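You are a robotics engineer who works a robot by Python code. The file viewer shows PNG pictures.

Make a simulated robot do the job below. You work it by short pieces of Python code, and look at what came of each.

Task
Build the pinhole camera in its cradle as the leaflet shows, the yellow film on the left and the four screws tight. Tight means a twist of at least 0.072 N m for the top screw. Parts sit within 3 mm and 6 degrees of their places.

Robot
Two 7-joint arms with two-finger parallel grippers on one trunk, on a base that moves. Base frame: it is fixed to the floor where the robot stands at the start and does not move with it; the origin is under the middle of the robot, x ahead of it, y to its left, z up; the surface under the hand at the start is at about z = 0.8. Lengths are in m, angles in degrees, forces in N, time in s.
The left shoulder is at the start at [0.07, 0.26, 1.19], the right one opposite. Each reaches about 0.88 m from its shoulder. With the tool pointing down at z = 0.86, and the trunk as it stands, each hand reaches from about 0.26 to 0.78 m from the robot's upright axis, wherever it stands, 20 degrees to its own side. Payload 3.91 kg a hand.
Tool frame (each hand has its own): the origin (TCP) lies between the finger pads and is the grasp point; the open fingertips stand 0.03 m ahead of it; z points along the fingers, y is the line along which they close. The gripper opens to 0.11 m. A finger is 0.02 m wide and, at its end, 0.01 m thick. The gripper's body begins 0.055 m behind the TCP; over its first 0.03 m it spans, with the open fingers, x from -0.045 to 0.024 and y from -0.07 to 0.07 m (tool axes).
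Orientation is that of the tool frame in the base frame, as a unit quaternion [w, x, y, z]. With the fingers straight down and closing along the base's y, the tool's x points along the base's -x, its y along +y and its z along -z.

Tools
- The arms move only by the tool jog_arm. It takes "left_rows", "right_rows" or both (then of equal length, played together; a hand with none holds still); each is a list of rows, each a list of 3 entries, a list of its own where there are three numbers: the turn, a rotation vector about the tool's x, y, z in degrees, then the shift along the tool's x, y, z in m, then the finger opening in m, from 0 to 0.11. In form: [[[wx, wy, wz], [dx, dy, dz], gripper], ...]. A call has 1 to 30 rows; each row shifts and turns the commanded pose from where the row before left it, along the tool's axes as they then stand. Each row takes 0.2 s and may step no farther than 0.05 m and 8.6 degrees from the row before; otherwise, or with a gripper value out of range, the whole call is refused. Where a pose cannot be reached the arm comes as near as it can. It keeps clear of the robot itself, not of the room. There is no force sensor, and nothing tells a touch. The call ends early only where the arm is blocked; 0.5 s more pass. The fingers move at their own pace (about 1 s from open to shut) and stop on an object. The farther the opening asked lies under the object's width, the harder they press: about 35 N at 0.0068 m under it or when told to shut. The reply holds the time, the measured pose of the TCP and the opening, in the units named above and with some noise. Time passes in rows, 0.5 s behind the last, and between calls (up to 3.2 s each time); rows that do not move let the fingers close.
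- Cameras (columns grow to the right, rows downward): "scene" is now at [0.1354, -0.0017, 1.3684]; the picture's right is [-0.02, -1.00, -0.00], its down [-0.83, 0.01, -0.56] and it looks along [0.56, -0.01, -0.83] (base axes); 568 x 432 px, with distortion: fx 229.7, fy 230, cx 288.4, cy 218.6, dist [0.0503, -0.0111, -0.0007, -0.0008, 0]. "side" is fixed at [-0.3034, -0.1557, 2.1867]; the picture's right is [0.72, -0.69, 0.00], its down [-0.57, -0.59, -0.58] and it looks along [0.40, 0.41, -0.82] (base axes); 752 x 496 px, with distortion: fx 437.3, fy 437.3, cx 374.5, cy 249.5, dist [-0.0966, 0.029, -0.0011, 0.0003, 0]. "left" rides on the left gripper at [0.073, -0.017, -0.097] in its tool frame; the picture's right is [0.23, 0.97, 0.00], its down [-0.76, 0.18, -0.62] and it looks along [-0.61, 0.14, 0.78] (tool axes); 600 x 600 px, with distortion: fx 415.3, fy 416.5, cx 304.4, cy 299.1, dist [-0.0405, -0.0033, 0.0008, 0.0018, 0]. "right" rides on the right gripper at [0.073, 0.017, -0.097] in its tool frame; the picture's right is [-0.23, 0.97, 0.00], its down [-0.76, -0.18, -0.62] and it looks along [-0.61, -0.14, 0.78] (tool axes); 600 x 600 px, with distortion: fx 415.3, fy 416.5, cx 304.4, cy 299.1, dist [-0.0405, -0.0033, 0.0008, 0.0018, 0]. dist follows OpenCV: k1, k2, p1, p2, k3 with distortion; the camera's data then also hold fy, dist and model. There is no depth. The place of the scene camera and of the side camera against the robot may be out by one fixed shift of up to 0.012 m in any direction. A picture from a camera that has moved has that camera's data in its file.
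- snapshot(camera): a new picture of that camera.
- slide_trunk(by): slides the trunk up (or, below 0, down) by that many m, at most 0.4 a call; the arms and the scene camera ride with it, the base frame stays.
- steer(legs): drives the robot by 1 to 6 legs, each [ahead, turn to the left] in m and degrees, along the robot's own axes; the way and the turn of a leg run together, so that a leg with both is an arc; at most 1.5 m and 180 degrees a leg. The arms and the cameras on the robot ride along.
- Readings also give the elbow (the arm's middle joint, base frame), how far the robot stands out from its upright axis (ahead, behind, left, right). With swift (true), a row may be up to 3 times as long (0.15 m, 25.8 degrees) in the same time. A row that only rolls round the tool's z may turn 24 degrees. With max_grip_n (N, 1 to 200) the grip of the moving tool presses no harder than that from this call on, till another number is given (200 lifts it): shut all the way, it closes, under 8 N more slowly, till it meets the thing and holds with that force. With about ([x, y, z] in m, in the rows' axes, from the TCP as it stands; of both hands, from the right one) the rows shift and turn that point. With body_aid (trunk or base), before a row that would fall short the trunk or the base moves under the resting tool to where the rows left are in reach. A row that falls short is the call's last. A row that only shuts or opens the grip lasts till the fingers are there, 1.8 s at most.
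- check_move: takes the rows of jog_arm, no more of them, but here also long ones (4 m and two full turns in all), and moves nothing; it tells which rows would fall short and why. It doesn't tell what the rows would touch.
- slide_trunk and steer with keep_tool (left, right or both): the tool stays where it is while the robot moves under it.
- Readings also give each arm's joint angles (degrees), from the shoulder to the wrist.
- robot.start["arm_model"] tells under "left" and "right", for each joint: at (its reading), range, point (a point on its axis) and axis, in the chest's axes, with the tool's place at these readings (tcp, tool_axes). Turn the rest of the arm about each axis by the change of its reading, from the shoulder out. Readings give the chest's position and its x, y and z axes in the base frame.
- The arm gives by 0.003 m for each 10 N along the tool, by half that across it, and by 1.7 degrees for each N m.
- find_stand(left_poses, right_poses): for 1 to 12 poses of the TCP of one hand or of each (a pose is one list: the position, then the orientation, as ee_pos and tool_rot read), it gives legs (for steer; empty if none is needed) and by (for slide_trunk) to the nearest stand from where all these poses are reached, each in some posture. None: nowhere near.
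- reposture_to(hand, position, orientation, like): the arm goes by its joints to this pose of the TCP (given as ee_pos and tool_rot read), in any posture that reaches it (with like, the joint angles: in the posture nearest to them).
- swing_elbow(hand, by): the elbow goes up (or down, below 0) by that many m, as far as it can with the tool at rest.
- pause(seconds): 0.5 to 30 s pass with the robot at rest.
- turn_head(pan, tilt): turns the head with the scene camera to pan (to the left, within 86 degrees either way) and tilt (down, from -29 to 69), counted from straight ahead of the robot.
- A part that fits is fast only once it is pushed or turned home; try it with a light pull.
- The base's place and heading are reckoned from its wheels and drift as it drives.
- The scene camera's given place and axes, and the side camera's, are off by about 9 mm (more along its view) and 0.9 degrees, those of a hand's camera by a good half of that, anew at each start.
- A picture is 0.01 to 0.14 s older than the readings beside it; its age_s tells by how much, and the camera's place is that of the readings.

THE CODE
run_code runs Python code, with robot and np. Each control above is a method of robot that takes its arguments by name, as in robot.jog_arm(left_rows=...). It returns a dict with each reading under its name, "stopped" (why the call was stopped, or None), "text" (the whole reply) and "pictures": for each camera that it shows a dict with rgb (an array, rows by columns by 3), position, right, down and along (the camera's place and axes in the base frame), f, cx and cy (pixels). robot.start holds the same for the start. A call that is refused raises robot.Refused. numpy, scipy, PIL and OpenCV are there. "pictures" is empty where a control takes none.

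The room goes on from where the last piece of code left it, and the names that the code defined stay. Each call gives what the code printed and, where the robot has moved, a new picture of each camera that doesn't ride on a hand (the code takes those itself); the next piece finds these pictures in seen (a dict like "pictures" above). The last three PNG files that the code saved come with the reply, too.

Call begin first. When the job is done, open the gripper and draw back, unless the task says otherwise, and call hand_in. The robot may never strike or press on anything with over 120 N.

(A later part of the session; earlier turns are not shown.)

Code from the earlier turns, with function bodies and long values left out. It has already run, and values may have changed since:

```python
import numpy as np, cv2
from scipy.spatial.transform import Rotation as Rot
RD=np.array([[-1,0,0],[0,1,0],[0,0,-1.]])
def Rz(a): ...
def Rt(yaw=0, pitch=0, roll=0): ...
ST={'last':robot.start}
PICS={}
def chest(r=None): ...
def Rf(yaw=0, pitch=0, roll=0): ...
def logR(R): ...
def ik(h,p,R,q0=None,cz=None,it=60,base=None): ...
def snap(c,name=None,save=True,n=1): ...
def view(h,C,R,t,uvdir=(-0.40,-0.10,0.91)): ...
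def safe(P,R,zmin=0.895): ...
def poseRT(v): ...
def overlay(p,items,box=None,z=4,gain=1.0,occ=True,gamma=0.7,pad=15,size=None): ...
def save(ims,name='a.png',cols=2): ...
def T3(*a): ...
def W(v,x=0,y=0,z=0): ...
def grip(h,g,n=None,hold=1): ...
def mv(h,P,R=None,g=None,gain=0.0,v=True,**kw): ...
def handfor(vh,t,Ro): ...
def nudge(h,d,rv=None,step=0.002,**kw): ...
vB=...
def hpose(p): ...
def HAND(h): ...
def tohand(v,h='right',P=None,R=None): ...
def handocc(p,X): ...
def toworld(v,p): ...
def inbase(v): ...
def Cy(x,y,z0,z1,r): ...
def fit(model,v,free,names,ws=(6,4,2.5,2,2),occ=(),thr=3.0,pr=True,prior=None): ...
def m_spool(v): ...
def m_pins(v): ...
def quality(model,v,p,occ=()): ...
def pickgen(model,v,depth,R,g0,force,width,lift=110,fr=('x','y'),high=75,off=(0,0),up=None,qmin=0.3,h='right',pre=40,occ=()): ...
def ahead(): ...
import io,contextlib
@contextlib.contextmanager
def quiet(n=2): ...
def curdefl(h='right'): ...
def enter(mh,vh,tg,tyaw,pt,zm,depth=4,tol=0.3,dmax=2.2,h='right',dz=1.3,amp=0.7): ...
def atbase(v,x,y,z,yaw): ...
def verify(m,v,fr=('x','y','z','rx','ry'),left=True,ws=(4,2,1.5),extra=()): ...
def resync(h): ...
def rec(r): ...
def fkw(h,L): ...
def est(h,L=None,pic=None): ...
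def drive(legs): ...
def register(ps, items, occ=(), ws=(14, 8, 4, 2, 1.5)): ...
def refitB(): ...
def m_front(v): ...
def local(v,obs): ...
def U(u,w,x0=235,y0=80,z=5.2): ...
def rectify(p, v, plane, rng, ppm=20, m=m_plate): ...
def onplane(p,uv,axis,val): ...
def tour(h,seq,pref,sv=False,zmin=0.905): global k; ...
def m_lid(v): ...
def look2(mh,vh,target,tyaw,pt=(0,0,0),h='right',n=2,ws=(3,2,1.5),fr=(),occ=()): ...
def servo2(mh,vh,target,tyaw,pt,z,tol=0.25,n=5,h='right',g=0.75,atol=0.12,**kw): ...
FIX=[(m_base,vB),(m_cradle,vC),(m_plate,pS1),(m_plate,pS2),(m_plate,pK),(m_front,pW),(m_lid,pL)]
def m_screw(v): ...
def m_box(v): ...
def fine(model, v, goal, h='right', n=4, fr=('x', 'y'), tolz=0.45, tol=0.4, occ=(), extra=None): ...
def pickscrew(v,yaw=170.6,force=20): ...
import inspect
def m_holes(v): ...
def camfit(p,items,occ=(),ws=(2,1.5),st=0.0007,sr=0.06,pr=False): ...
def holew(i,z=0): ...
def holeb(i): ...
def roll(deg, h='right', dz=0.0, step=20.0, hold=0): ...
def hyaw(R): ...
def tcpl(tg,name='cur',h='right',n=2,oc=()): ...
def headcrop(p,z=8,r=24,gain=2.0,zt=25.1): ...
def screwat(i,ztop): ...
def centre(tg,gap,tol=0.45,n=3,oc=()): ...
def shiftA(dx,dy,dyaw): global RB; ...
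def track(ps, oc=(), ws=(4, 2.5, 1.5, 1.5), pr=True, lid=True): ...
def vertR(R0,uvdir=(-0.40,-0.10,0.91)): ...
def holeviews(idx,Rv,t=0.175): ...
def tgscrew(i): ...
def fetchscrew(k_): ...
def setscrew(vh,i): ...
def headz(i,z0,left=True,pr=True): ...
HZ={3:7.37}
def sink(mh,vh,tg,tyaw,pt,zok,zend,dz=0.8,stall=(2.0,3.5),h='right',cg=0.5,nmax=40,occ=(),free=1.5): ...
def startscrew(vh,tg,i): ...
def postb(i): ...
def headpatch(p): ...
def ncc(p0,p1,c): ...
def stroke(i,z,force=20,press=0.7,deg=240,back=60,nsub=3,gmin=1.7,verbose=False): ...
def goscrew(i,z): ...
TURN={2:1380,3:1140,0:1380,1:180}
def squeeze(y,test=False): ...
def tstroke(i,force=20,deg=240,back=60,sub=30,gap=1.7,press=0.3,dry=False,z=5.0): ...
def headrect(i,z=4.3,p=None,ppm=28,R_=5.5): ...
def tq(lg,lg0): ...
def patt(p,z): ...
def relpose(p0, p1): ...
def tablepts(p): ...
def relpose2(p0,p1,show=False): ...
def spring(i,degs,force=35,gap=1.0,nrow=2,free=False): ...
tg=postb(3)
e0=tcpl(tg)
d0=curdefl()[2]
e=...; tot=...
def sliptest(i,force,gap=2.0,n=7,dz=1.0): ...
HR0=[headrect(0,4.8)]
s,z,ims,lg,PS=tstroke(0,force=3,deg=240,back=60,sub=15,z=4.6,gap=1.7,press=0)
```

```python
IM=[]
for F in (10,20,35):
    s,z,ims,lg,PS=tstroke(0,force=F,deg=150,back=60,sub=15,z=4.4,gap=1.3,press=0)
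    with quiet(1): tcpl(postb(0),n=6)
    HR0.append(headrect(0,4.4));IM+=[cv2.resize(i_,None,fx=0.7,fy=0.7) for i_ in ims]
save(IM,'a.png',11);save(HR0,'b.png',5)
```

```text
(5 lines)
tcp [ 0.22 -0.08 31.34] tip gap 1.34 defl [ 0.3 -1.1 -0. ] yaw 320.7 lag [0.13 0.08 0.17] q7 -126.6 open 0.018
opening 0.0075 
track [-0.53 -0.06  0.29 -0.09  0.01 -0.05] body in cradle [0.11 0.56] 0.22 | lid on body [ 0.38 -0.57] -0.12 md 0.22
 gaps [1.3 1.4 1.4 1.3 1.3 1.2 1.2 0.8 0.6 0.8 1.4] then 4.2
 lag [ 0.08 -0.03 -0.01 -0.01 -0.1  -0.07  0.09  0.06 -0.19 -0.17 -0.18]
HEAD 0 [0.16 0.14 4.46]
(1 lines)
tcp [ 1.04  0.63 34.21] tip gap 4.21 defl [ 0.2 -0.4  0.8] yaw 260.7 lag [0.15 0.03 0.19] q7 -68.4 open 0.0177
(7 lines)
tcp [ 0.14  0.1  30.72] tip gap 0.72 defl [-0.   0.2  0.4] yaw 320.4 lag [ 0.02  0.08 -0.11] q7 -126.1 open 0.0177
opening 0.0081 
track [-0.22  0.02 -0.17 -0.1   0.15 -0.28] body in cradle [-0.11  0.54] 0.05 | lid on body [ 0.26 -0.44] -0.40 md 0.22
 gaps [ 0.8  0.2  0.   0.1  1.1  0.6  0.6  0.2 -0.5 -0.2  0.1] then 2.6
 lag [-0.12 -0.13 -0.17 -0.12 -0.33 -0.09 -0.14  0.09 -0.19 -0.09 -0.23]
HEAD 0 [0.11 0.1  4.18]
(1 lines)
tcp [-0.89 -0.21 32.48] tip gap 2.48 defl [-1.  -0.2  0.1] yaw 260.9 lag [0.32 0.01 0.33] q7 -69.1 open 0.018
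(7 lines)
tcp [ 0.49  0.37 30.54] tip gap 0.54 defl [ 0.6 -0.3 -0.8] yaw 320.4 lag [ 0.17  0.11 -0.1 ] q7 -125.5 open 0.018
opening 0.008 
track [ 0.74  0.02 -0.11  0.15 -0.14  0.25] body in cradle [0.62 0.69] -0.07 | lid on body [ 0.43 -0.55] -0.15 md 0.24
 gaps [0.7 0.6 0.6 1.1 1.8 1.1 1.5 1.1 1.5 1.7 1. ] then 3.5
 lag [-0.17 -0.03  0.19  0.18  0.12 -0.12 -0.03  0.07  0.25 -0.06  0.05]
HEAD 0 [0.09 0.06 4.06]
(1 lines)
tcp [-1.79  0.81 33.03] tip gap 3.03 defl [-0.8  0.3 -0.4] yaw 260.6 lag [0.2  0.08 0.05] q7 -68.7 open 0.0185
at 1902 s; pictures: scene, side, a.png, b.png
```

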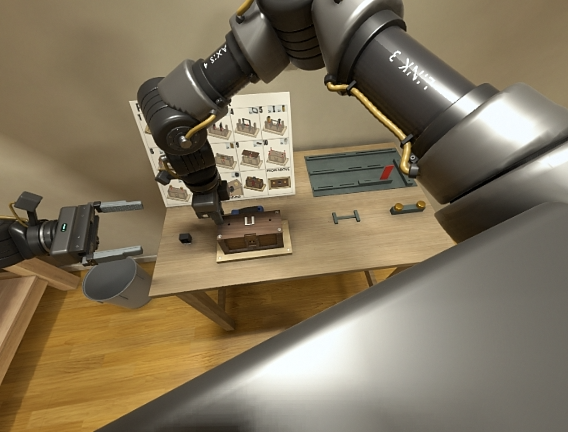

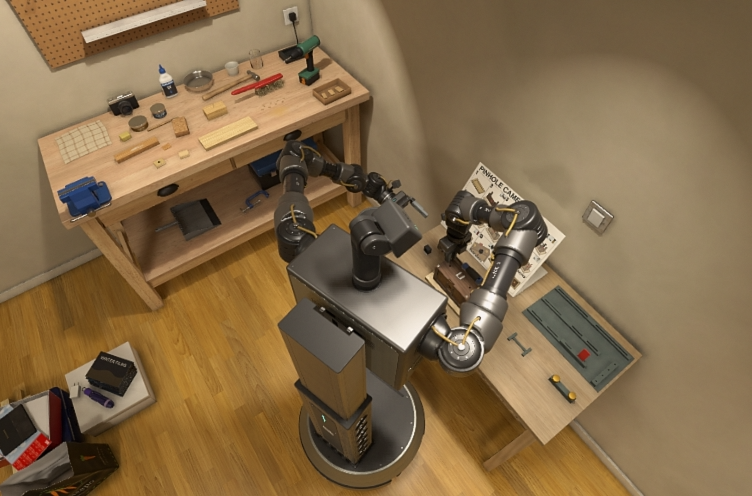

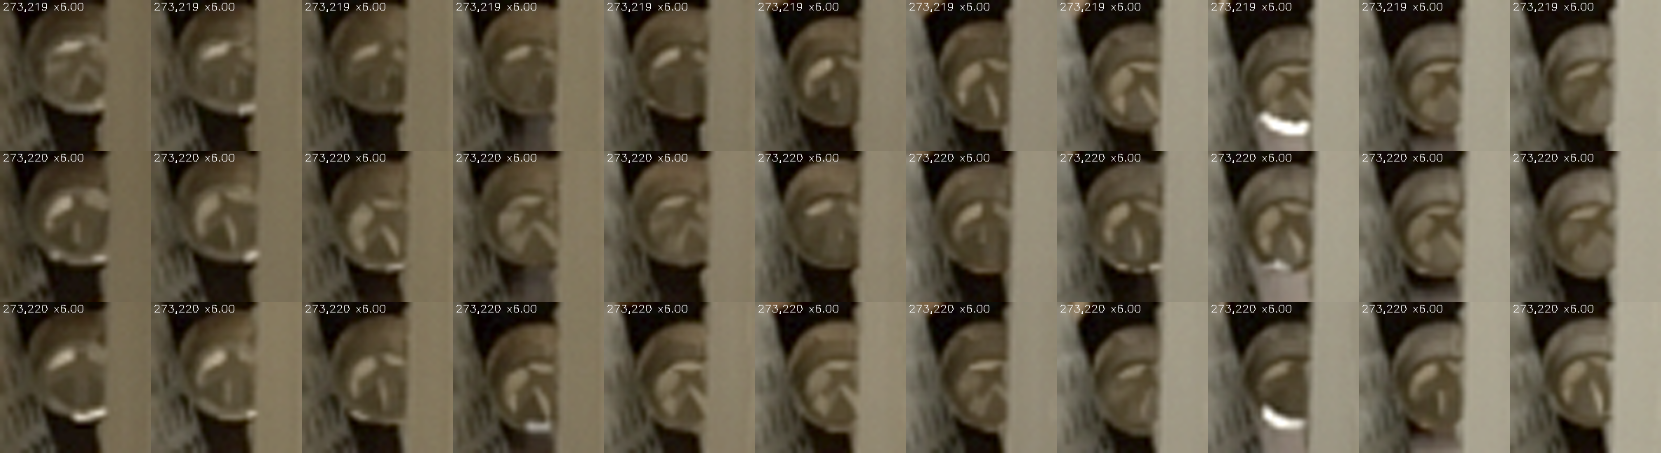

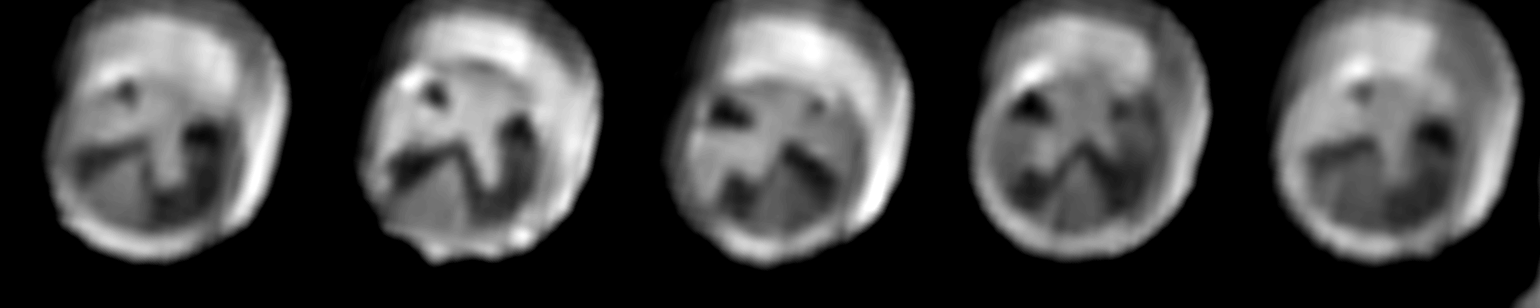

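```python
nudge('right',[0,0,10],step=0.004);nudge('right',[0,0,45],step=0.015)
grip('right',0.11,35)
seq=[(W(vB,92,70,-10),Rt(260.6,0,0),0.30),(W(vB,92,30,-10),vertR(Rt(260.6)),0.30),(W(vB,92,110,-15),vertR(Rt(260.6)),0.28),(W(vB,92,50,-10),Rt(215),0.30),(W(vB,92,40,-10),Rt(170.6,20,0),0.3)]
for C,R,t in seq:
    P=view('right',C,R,t);print(np.round(P,3),safe(P,R,0.95),ik('right',P,R)[1:3])
nm=tour('right',seq,'R',zmin=0.95)
save([PICS[n]['rgb'] for n in nm],'a.png',3)
```

```text
opening 0.1095 
[0.583 0.3   0.991] True (0.0, 14)
[0.546 0.19  0.995] True (0.0, 28)
[0.559 0.269 0.97 ] False (0.0, 29)
[0.605 0.252 0.991] True (0.0, 20)
[0.659 0.196 0.964] False (0.1086, 0)
unsafe [0.5587 0.2686 0.9705]
unsafe [0.6591 0.1959 0.964 ]
['R82', 'R83', 'R84']
at 1910 s; pictures: scene, side, a.png
```

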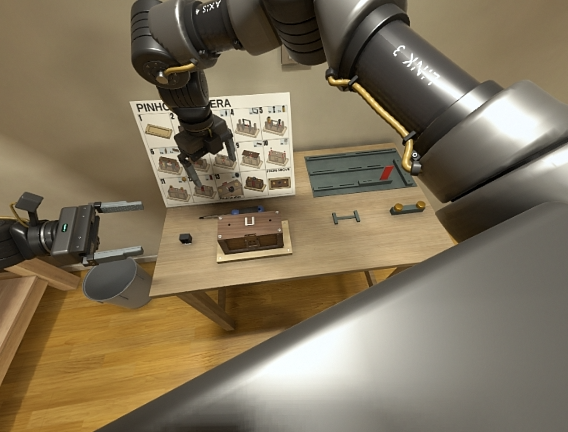

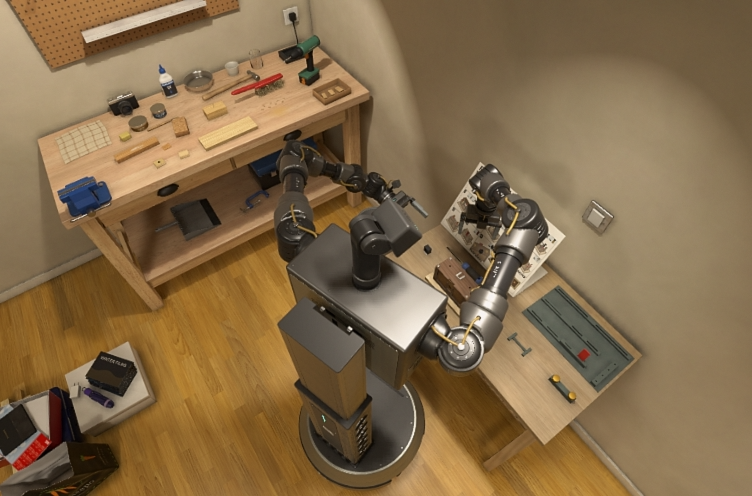

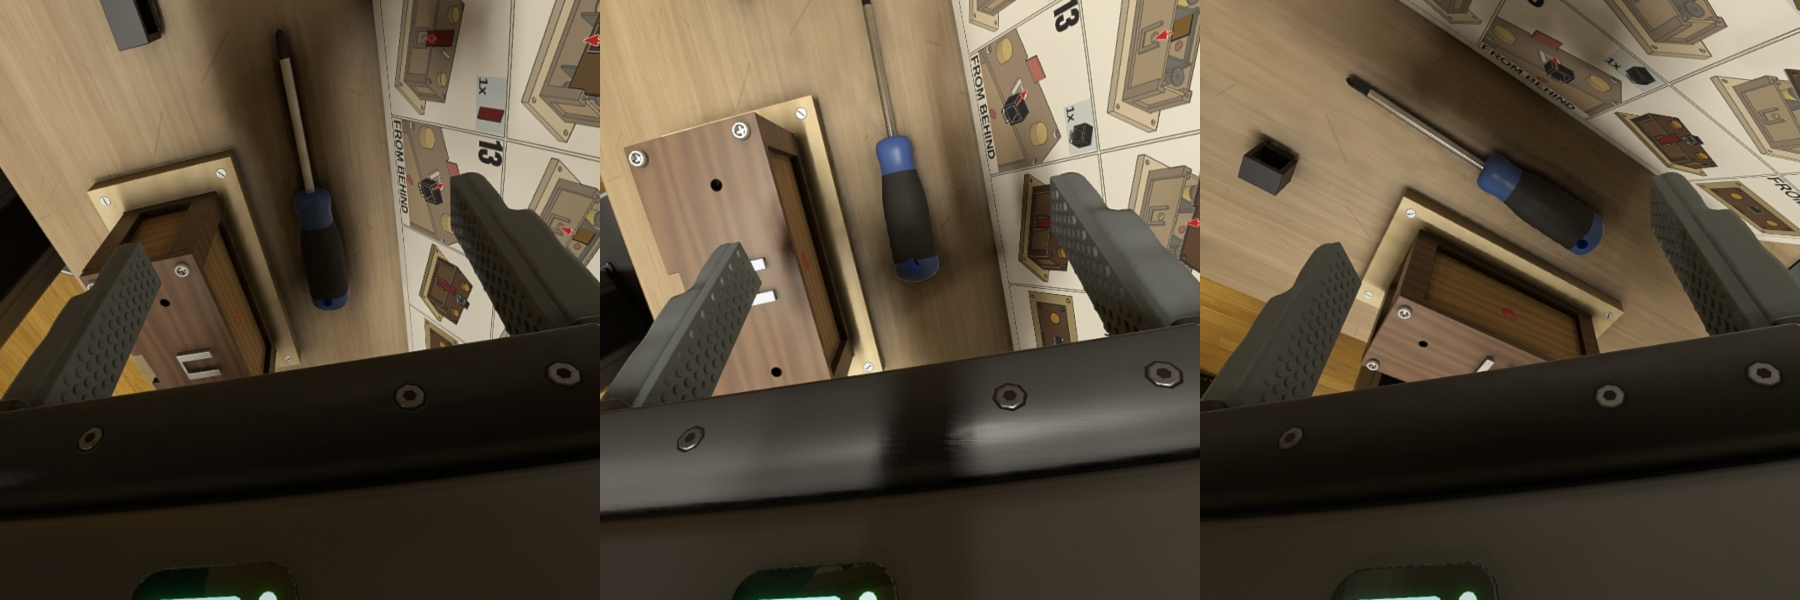

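```python
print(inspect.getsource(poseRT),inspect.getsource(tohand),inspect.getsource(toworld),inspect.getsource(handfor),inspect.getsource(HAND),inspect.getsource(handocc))
for n in nm: camfit(PICS[n],FIX,pr=True)
tip=T3('R82',(279,29),'R84',(147,76));jn=T3('R82',(311,189),'R83',(293,135),'R84',(287,167));en=T3('R82',(331,305),'R83',(318,279),'R84',(392,243))
print(tip,jn,en,np.linalg.norm(jn[0]-tip[0]),np.linalg.norm(en[0]-tip[0]))
def vfromR(t,R,**kw):
    y,ry,rx=Rot.from_matrix(R).as_euler('ZYX',degrees=True);return dict(x=t[0],y=t[1],z=t[2],yaw=y,ry=ry,rx=rx,**kw)
ax=(en[0]-tip[0]);ax/=np.linalg.norm(ax);xx=np.cross([0,0,1.],ax);xx/=np.linalg.norm(xx);Rd_=np.c_[xx,np.cross(ax,xx),ax]
ZS=[(104,110),(114,122),(128,138),(142,152),(156,166),(170,180),(184,192)]
def m_drv(v):
    B=[Cy(0,0,18,v['zj']-1,v['rs']),Cy(0,0,7,14,v['rt'])]+[Cy(0,0,a,b,v['r%d'%j]) for j,(a,b) in enumerate(ZS)]
    return [((-0.8,0,0),(0.8,0,0)),((0,-0.8,0),(0,0.8,0))],B
vD=vfromR(tip[0],Rd_,zj=100,rs=3,rt=3,r0=12.5,r1=12,r2=13,r3=15,r4=16,r5=16,r6=15.5)
print(np.abs(poseRT(vD)[1]-Rd_).max())
vD=fit(m_drv,vD,['x','z','yaw','rx','rs']+['r%d'%j for j in range(7)],nm,ws=(4,3,2,1.5),thr=1.5,occ=FIX)
save([overlay(n,[(m_drv,vD)],None,size=(600,900),gain=1.8,pad=25) for n in nm],'a.png',3)
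```

```text
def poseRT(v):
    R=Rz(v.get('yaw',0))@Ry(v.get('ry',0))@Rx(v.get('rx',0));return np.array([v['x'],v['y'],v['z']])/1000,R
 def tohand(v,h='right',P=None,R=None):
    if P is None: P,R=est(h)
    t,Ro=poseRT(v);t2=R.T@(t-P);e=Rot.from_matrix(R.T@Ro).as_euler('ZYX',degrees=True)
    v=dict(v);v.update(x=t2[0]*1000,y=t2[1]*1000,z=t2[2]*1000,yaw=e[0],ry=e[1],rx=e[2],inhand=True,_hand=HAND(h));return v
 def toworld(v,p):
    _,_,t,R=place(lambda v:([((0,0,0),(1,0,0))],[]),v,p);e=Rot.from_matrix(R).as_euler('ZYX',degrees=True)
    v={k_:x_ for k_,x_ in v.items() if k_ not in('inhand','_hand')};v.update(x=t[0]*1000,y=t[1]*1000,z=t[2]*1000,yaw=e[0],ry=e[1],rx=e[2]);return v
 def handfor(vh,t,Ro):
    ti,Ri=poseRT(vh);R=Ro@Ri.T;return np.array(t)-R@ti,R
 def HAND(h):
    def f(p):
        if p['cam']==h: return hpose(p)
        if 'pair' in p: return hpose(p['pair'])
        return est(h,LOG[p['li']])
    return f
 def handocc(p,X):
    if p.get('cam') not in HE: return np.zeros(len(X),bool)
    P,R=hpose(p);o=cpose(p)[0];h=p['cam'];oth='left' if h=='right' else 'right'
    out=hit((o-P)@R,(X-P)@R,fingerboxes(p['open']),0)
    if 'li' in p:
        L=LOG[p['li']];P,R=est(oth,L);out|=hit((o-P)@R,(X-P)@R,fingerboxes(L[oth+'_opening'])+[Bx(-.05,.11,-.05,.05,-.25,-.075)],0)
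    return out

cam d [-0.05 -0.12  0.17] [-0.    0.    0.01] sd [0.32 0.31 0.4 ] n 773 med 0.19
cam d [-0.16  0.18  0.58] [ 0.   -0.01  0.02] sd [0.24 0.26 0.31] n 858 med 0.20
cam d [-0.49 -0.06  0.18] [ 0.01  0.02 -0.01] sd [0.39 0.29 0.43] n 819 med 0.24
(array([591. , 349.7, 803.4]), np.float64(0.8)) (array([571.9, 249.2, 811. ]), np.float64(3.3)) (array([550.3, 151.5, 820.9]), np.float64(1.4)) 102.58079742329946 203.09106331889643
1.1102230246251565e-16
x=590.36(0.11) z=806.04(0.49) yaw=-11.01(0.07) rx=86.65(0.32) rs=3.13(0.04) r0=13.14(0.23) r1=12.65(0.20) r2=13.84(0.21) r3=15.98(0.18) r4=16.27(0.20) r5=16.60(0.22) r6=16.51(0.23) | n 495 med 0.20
at 1910 s; pictures: a.png
```

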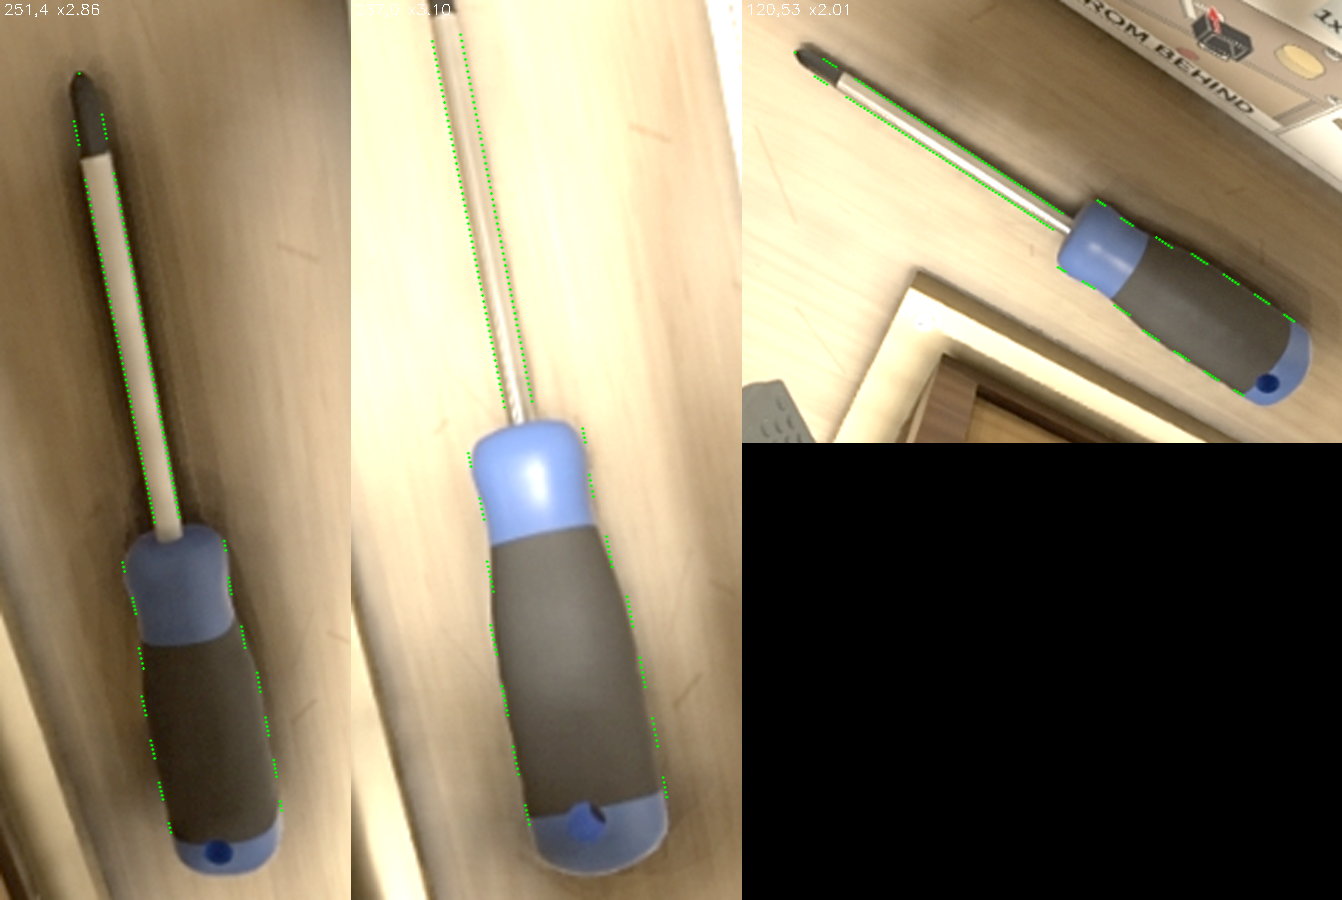

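```python
vD0=dict(vD);tD,RD_=poseRT(vD);axD=RD_[:,2];print(axD,chest()[0])
def Lpick(pitch,zl=127,depth=7.5):
    R=Rf(-101.0,pitch);C=W(vD,0,0,zl);return C-R[:,2]*(30-depth/np.cos(np.radians(pitch)))/1000,R
for pitch in (-3.35,5,12,20):
    P,R=Lpick(pitch)
    print(pitch,np.round(P,3),[ik('left',P,R,cz=cz)[1:3] for cz in (None,1.18,1.30)],ik('left',P,R)[0])
for C in ([0.50,0.24,1.08],[0.47,0.20,1.08],[0.52,0.18,1.08],[0.50,0.26,1.05]):
    C=np.array(C)
    for pitch in (90,100):
        R=Rf(-101,pitch);print(C,pitch,ik('left',C-R[:,2]*0.022,R)[:3])
    print('  right',ik('right',C+[0,0,0.055],Rt(79))[:3],ik('right',C+[0,0,0.11],Rt(79))[:3])
for i in range(4):
    c=postb(i);P=W(vB,c[0],c[1],c[2]+182);print(i,[ik('right',P,Rt(y))[1:3] for y in (260,170,80)])
```

```text
[-0.1907 -0.9799  0.0585] [-0.0035  0.218   1.2413]
-3.35 [0.566 0.224 0.836] [(0.0439, 0), (0.0095, 0), (0.0902, 0)] [  84.  -23. -132.   38.  -62.   25. -127.]
5 [0.567 0.227 0.836] [(0.0, 4), (0.0, 6), (0.0111, 0)] [  84.  -19. -123.   44.  -59.   21. -129.]
12 [0.567 0.23  0.835] [(0.0, 9), (0.0, 12), (0.0, 5)] [  83.  -14. -119.   48.  -56.   21. -130.]
20 [0.568 0.233 0.834] [(0.0, 14), (0.0, 17), (0.0, 10)] [  82.   -9. -116.   51.  -51.   23. -132.]
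[0.5  0.24 1.08] 90 (array([  74.,   27.,  -91.,   89.,   -7.,   47., -111.]), 0.0, 50)
[0.5  0.24 1.08] 100 (array([  68.,   26.,  -90.,   85.,    4.,   52., -108.]), 0.0, 49)
  right (array([ 127.,    4., -116.,   97.,  -62.,   34.,  111.]), 0.0, 22) (array([ 134.,    3., -118.,   93.,  -63.,   42.,  109.]), 0.0, 21)
[0.47 0.2  1.08] 90 (array([  72.,   25.,  -89.,   95.,   -8.,   39., -112.]), 0.0, 48)
[0.47 0.2  1.08] 100 (array([  66.,   24.,  -89.,   92.,    2.,   44., -111.]), 0.0, 47)
  right (array([ 129.,   11., -114.,  109.,  -62.,   31.,  117.]), 0.0, 22) (array([ 136.,   11., -115.,  105.,  -63.,   39.,  114.]), 0.0, 21)
[0.52 0.18 1.08] 90 (array([  74.,   18.,  -92.,   81.,   -5.,   45., -110.]), 0.0, 41)
[0.52 0.18 1.08] 100 (array([  69.,   17.,  -91.,   78.,    5.,   50., -107.]), 0.0, 40)
  right (array([ 128.,   12., -119.,  100.,  -63.,   33.,  106.]), 0.0, 21) (array([ 135.,   11., -121.,   97.,  -64.,   41.,  103.]), 0.0, 20)
[0.5  0.26 1.05] 90 (array([  72.,   29.,  -93.,   86.,   -6.,   50., -114.]), 0.0, 52)
[0.5  0.26 1.05] 100 (array([  66.,   27.,  -92.,   82.,    6.,   56., -109.]), 0.0, 50)
  right (array([ 123.,    1., -116.,   95.,  -62.,   31.,  113.]), 0.0, 22) (array([ 130.,    1., -117.,   92.,  -62.,   39.,  111.]), 0.0, 22)
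0 [(0.0, 23), (0.0, 23), (0.0, 22)]
1 [(0.0, 22), (0.0, 22), (0.0, 22)]
2 [(0.0, 21), (0.0, 21), (0.0, 21)]
3 [(0.0, 15), (0.0, 15), (0.0, 15)]
at 1910 s; pictures: none, as the robot has not moved
```

```python
mv('right',[0.53,0.12,1.03],Rt(190),v=False);mv('right',[0.50,-0.06,1.06],Rt(170),0.06,v=False)
P,R=Lpick(10,depth=8.5)
mv('left',[0.52,0.36,1.02],Rf(-98,45),0.052,v=False)
mv('left',P+[0,0.0,0.13],R,gain=0.5)
mv('left',P+[0,0,0.05],step=0.01,gain=0.4)
p=snap('left','pk',save=False,n=3);camfit(p,FIX,pr=True)
v2=fit(m_drv,vD,['x','yaw'],[p],ws=(3,2,1.5),thr=1.5,occ=FIX,prior=dict(x=1,yaw=.4));print(quality(m_drv,v2,p))
t,Rr=poseRT(v2);print('tcp in driver',np.round(Rr.T@(hpose(p)[0]-t)*1000,1),'goal',np.round(RD_.T@(P-tD)*1000,1))
save([overlay(p,[(m_drv,v2)]+FIX,(0,0,600,450),2,1.5)])
```

```text
left tgt [566.8 228.9 964.5] err [-3.2  0.2 -1.6] [ 0.07  0.11 -0.02] open 0.0525
left tgt [566.8 228.9 884.5] err [ 1.6  1.2 -1.6] [0.06 0.07 0.  ] open 0.0525
cam d [ 0.05 -0.45 -0.47] [-0.   -0.03  0.03] sd [0.24 0.47 0.21] n 584 med 0.32
x=590.47(0.10) yaw=-11.17(0.04) | n 198 med 0.19
0.8766875
tcp in driver [  1.5  69.3 126.6] goal [ -0.   21.2 124.5]
at 1920 s; pictures: scene, side, a.png
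```

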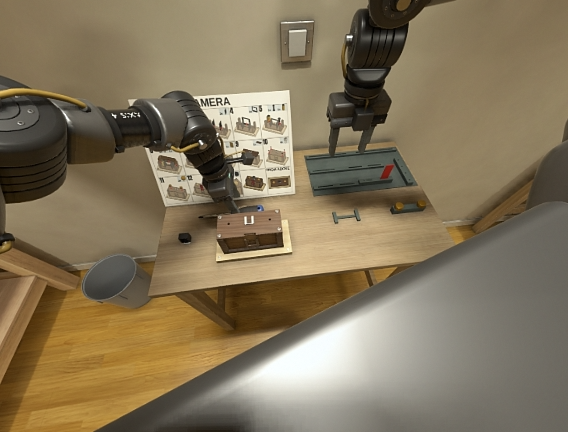

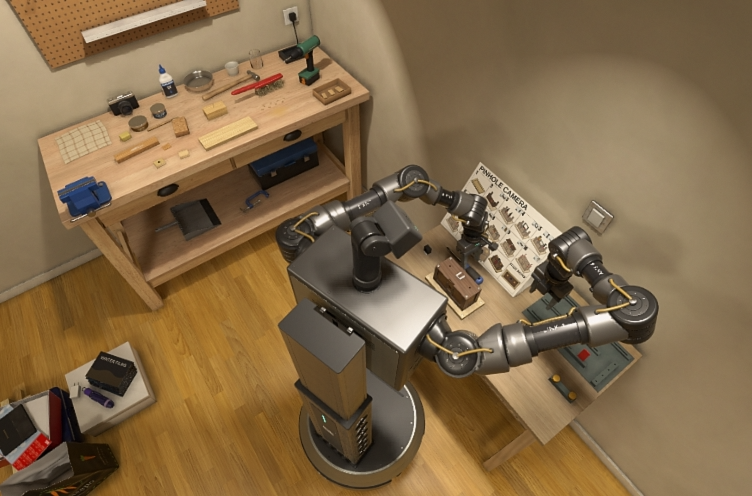

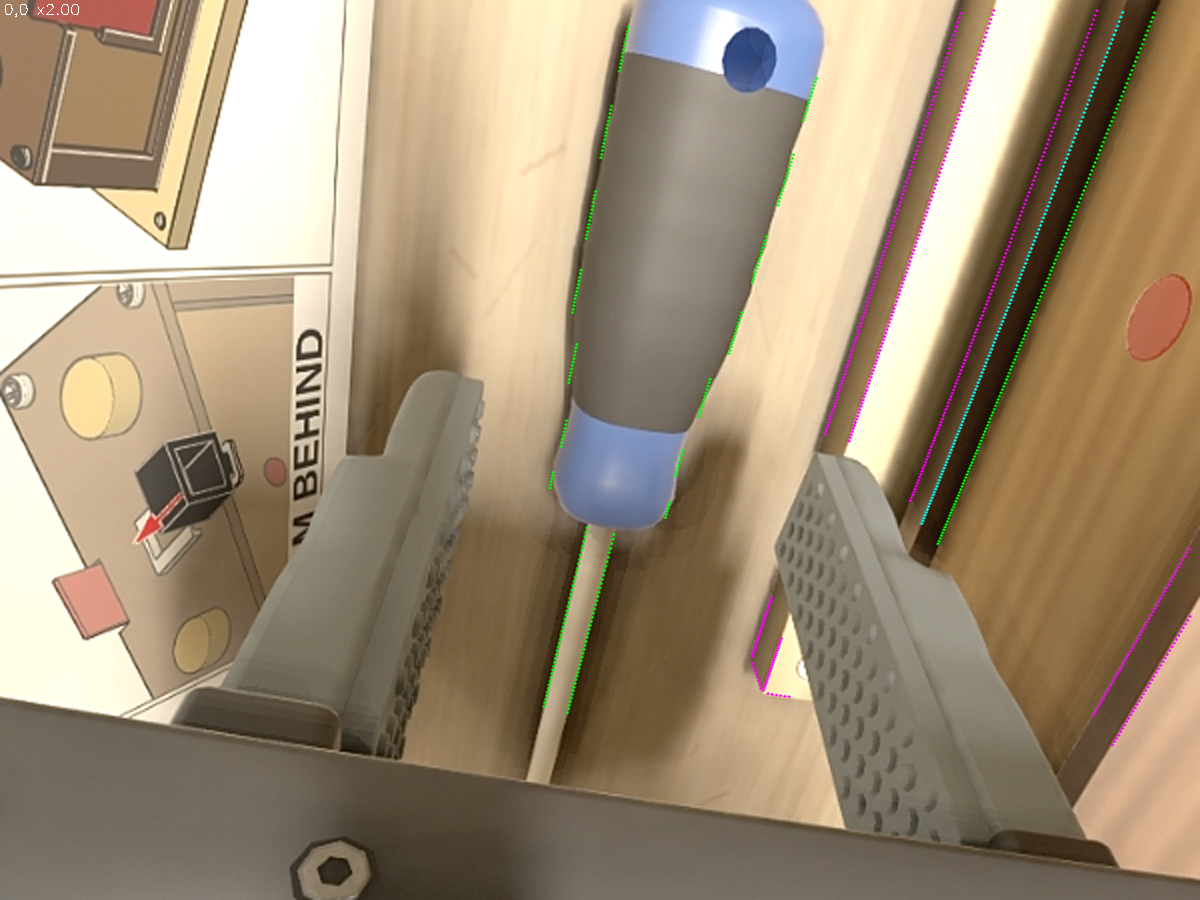

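```python
vD=v2;vD0=dict(vD);tD,RD_=poseRT(vD);P,R=Lpick(10,zl=116,depth=8.0);goal=RD_.T@(P-tD)*1000
mv('left',P+[0,0,0.022],R,step=0.006,gain=0.3)
def tcpD(v=None):
    p=snap('left','pk',save=False,n=2);camfit(p,FIX,[(m_drv,vD)]);e=RD_.T@(hpose(p)[0]-tD)*1000-goal;print('e',np.round(e,1));return e,p
e,p=tcpD();nudge('left',RD_@(-e*[0.8,0.8,0.8]+[0,1.2,0]),step=0.004)
for _ in range(3):
    e,p=tcpD()
    if abs(e[0])<0.7 and abs(e[1])<0.7: break
    nudge('left',RD_@(-e*0.7))
PDpick=(hpose(p)[0].copy(),hpose(p)[1].copy())
g=grip('left',0.0,35,hold=2)
if not 0.021<g<0.034: raise RuntimeError('opening')
nudge('left',[0,0,20],step=0.003)
p=snap('left','pk',save=False,n=3);vDl=tohand(vD,'left',*PDpick);camfit(p,FIX,[(m_drv,vDl)])
save([overlay(p,[(m_drv,vDl)]+FIX,(0,0,600,450),2,1.5)])
```

```text
left tgt [568.8 239.8 856.4] err [ 0.9 -1.  -0.9] [-0.05  0.15 -0.05] open 0.0525
e [ 1. 21.  2.]
e [-0.2  5.7  0.1]
e [-0.6  2.5 -0.9]
e [-0.6 -0.2 -1.4]
opening 0.0263
at 1927 s; pictures: scene, side, a.png
```

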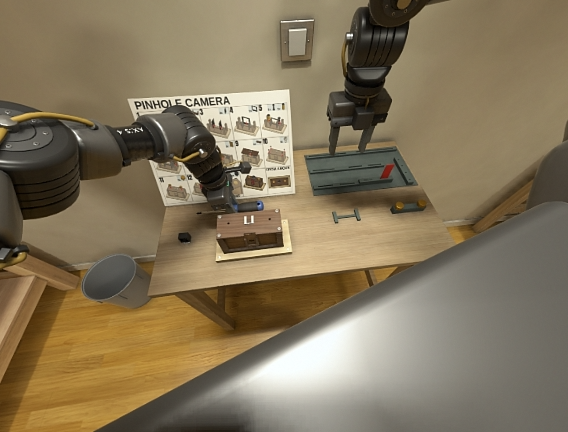

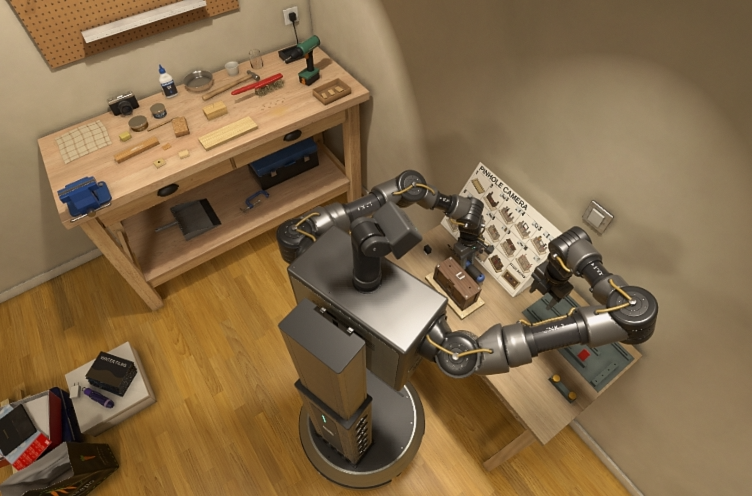

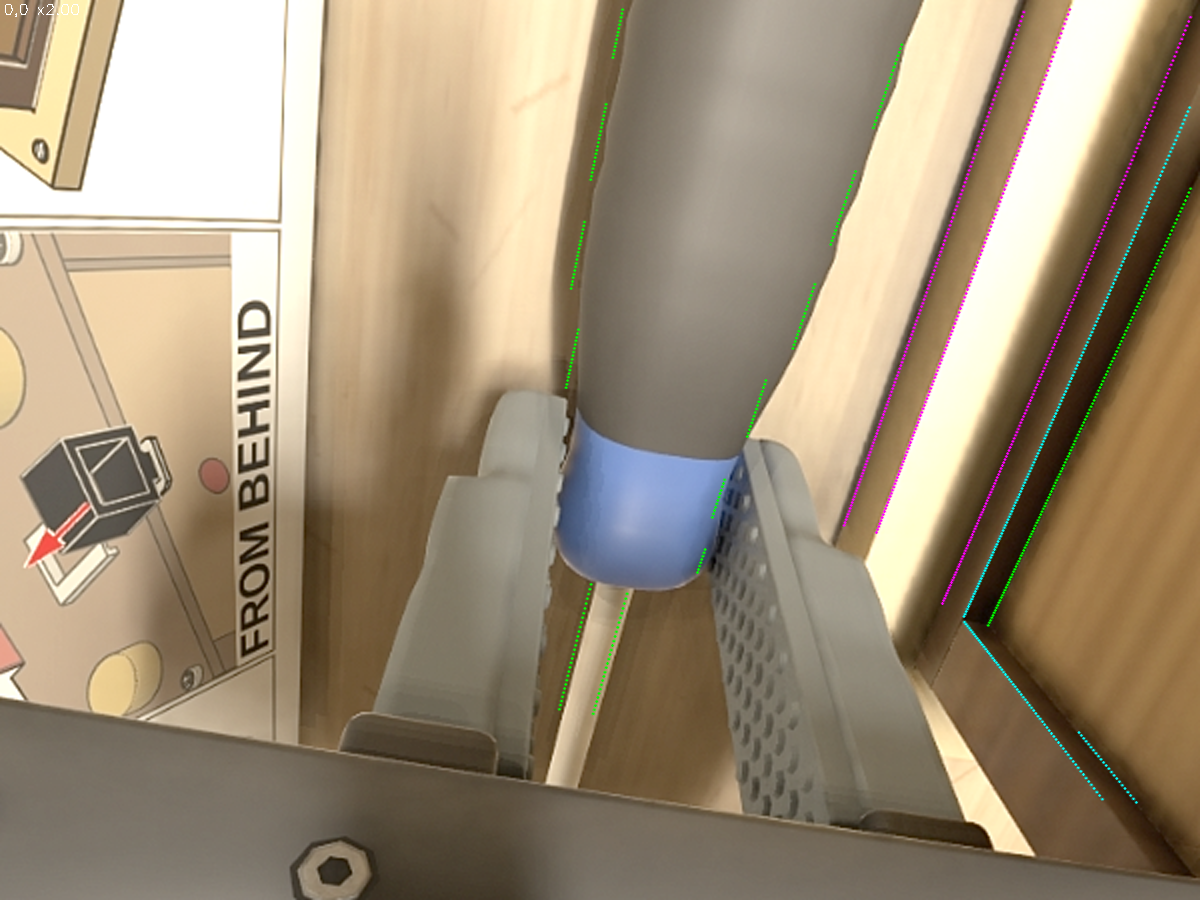

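```python
nudge('left',[0,0,150],step=0.02)
vDl['y']=0.0
RU=Rz(-11.0)
def drvat(vh,tipP,Ro=None,tyaw=-11.0): return handfor(vh,np.array(tipP),Rz(tyaw) if Ro is None else Ro)
TIP=np.array([0.52,0.24,0.965])
P,R=drvat(vDl,TIP);print(P,np.round(R,2),ik('left',P,R)[:3])
mv('left',[0.54,0.25,1.06],Rf(-101,45),step=0.03,v=False)
mv('left',P,R,step=0.03,gain=0.5,hold=1)
mv('left',P,R,gain=0.3,hold=1)
Cm=TIP+[0,0,0.11]
seq=[(Cm,Rf(90,55),0.30),(Cm,Rf(35,55),0.30)]
for C,R,t in seq:
    P=view('right',C,R,t);print(np.round(P,3),ik('right',P,R)[:3])
```

```text
[0.5244 0.2611 1.077 ] [[ 0.02 -0.98 -0.19]
 [ 0.11  0.19 -0.97]
 [ 0.99  0.    0.12]] (array([  68.,   24.,  -84.,   81.,   -9.,   53., -113.]), 0.0, 47)
left tgt [ 524.4  261.1 1077. ] err [ 1.4  0.5 -1.3] [ 0.17 -0.13  0.25] open 0.0263
left tgt [ 524.4  261.1 1077. ] err [ 0.2 -0.9 -1.2] [-0.13 -0.01 -0.15] open 0.0263
[0.533 0.122 1.216] (array([104.,  54., -84., 111., -46.,  29., -93.]), 0.0, 33)
[0.431 0.162 1.216] (array([ 146.,   24., -112.,  144.,  -58.,  -29.,   14.]), 0.0894, 0)
at 1934 s; pictures: scene, side
```

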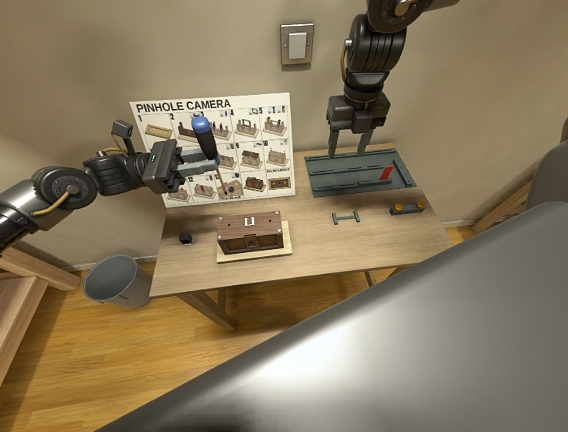

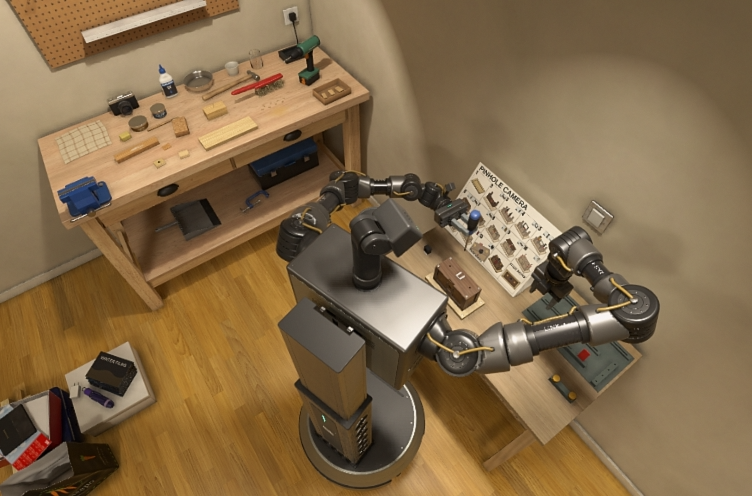

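```python
mv('right',[0.51,0.05,1.22],Rt(170),0.062,v=False)
mv('right',TIP+[0,0,0.255],Rt(169),gain=0.5)
snap('right','D1',save=False,n=3)
mv('right',TIP+[0,0,0.255],Rt(124),gain=0.3);snap('right','D2',save=False,n=3)
mv('right',TIP+[0,0,0.255],Rt(79),gain=0.3);snap('right','D3',save=False,n=3)
snap('left','D4',save=False,n=3)
for n in('D1','D2','D3'): camfit(PICS[n],FIX,[(m_drv,vDl)],pr=True)
vw=toworld(vDl,PICS['D3']);print({k_:round(float(vw[k_]),2) for k_ in('x','y','z','yaw','rx','ry')})
vw=fit(m_drv,vw,['x','y','z','rx','ry'],['D1','D2','D3','D4'],ws=(5,3,2,1.5),thr=2,prior=dict(x=3,y=3,z=2,rx=1.5,ry=1.5))
save([overlay(n,[(m_drv,vw)],(150,0,450,420),2,1.3) for n in('D1','D2','D3')],'a.png',3)
```

```text
right tgt [ 520.  240. 1220.] err [-1.6 -0.1  0.7] [ 0.3  -0.3  -0.15] open 0.0625
right tgt [ 520.  240. 1220.] err [ 0.2 -0.6 -1.1] [-0.23 -0.03 -0.15] open 0.0625
right tgt [ 520.  240. 1220.] err [-0.  -1.9 -0.1] [-0.22  0.03 -0.01] open 0.0625
cam d [-0.17 -0.67  0.29] [-0.03  0.    0.01] sd [0.42 0.42 0.57] n 649 med 0.28
cam d [ 0.02 -0.11  0.23] [-0.01  0.    0.  ] sd [0.4  0.41 0.6 ] n 540 med 0.26
cam d [0.33 0.04 0.13] [ 0.01 -0.01 -0.  ] sd [0.39 0.42 0.61] n 347 med 0.23
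{'x': 520.52, 'y': 240.39, 'z': 963.74, 'yaw': -11.01, 'rx': -0.01, 'ry': -0.02}
x=520.24(0.17) y=238.91(0.41) z=963.74(2.00) rx=-0.26(0.15) ry=0.00(0.05) | n 257 med 0.37
at 1942 s; pictures: scene, side, a.png
```

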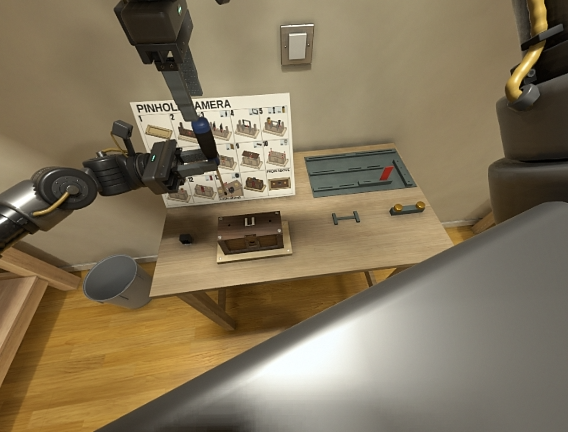

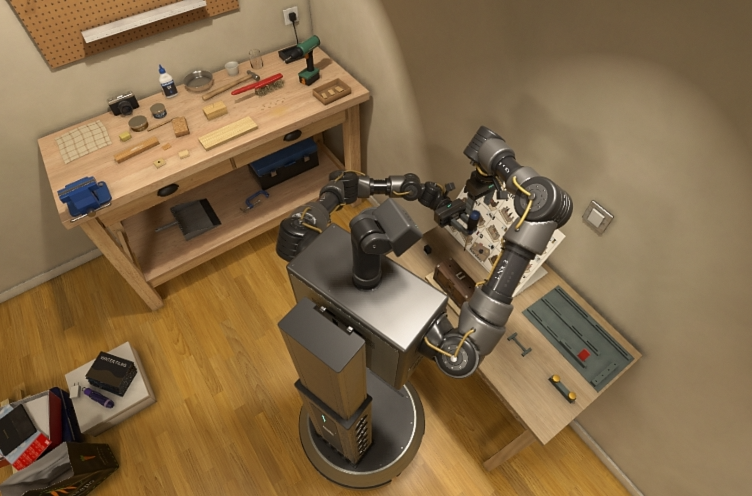

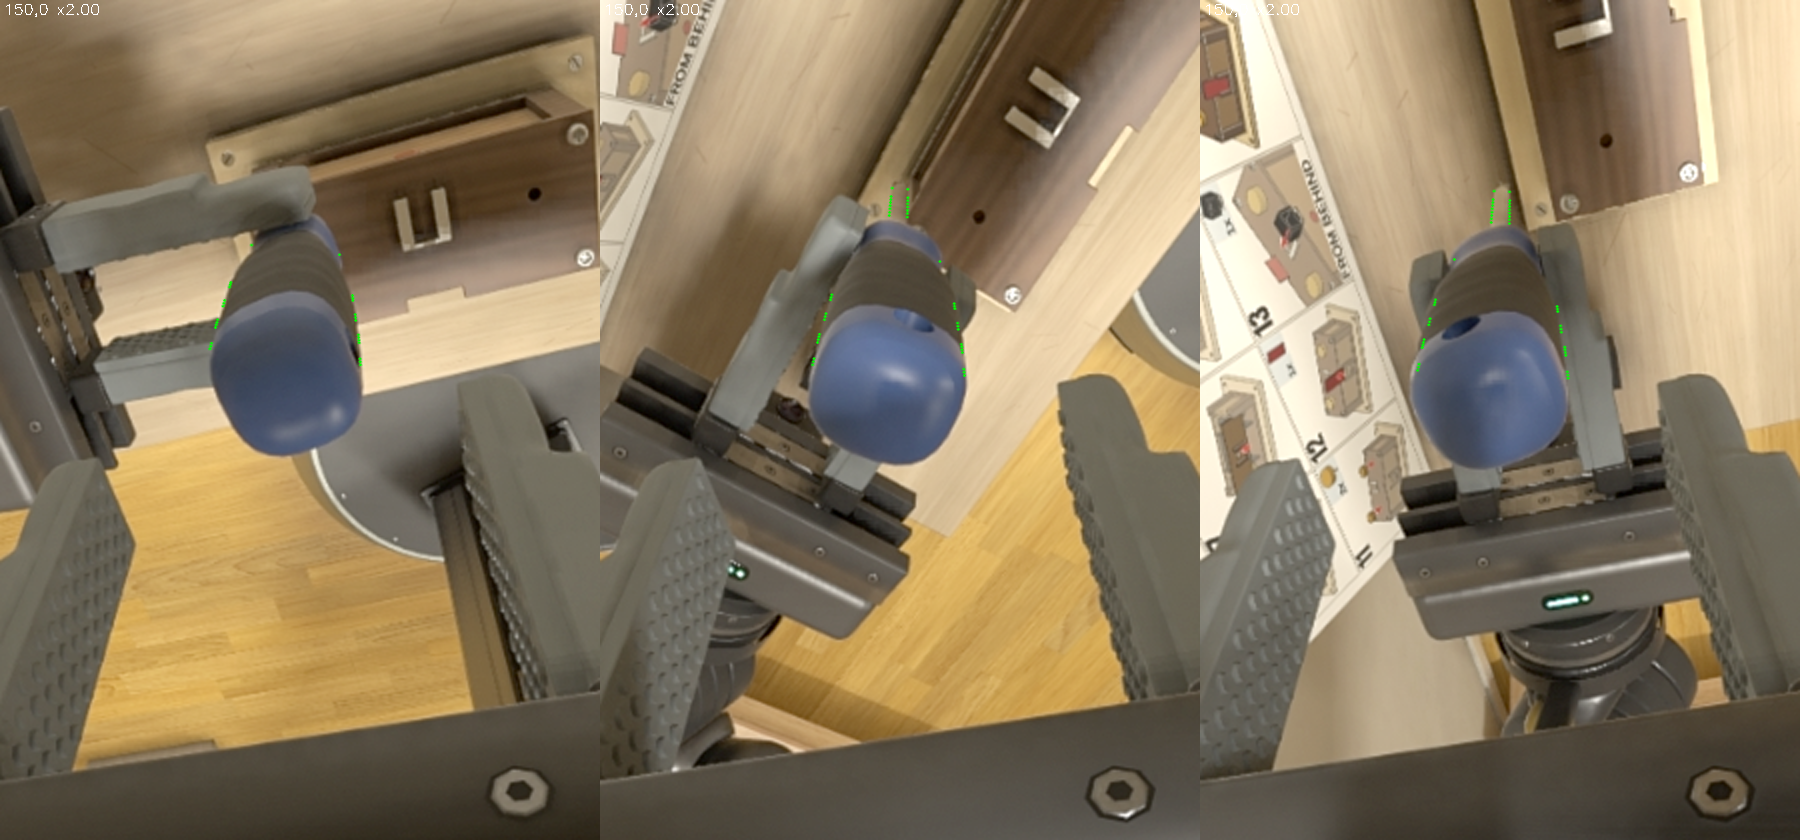

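```python
tw,Rw=poseRT(vw);Rgoal=Rw@Rz(90)@RD;print(np.round(np.degrees(logR(Rgoal@Rt(79).T)),2))
mv('right',W(vw,0,0,225),Rgoal,step=0.006,gain=0.3)
mv('right',W(vw,0,0,181),Rgoal,step=0.005,gain=0.3)
def chk():
    p=snap('right','D5',save=False,n=2);camfit(p,FIX,[(m_drv,vw)])
    v=fit(m_drv,vw,['x','y'],[p],ws=(3,2,1.5),thr=2,prior=dict(x=.7,y=.5),pr=False);t,R=poseRT(v);P,Rh=hpose(p)
    e=R.T@(P-t)*1000-[0,0,178];a=np.degrees(logR(Rh@Rgoal.T));print('e',np.round(e,2),'a',np.round(a,2));return v,p,e,a
for _ in range(4):
    v,p,e,a=chk()
    if np.abs(e[:2]).max()<0.45 and abs(e[2])<1.5 and np.abs(a[:2]).max()<0.15: break
    nudge('right',Rw@(-0.65*e),-0.6*a)
snap('left','D4',save=False,n=2)
save([overlay('D5',[(m_drv,v)],(100,0,500,420),2,1.3),overlay('D4',[(m_drv,v)],(100,0,500,420),2,1.3)],'a.png',3)
```

```text
[-0.25  0.05 -0.01]
right tgt [ 520.4  239.9 1188.7] err [-0.3 -1.3 -0.8] [-0.01 -0.05  0.22] open 0.0625
right tgt [ 520.4  239.7 1144.7] err [ 0.2 -0.1 -1.7] [ 0.01 -0.02  0.19] open 0.0625
e [-0.12  0.24  1.61] a [-0.01  0.    0.22]
e [0.27 0.3  0.75] a [ 0.03  0.02 -0.29]
at 1946 s; pictures: scene, side, a.png
```

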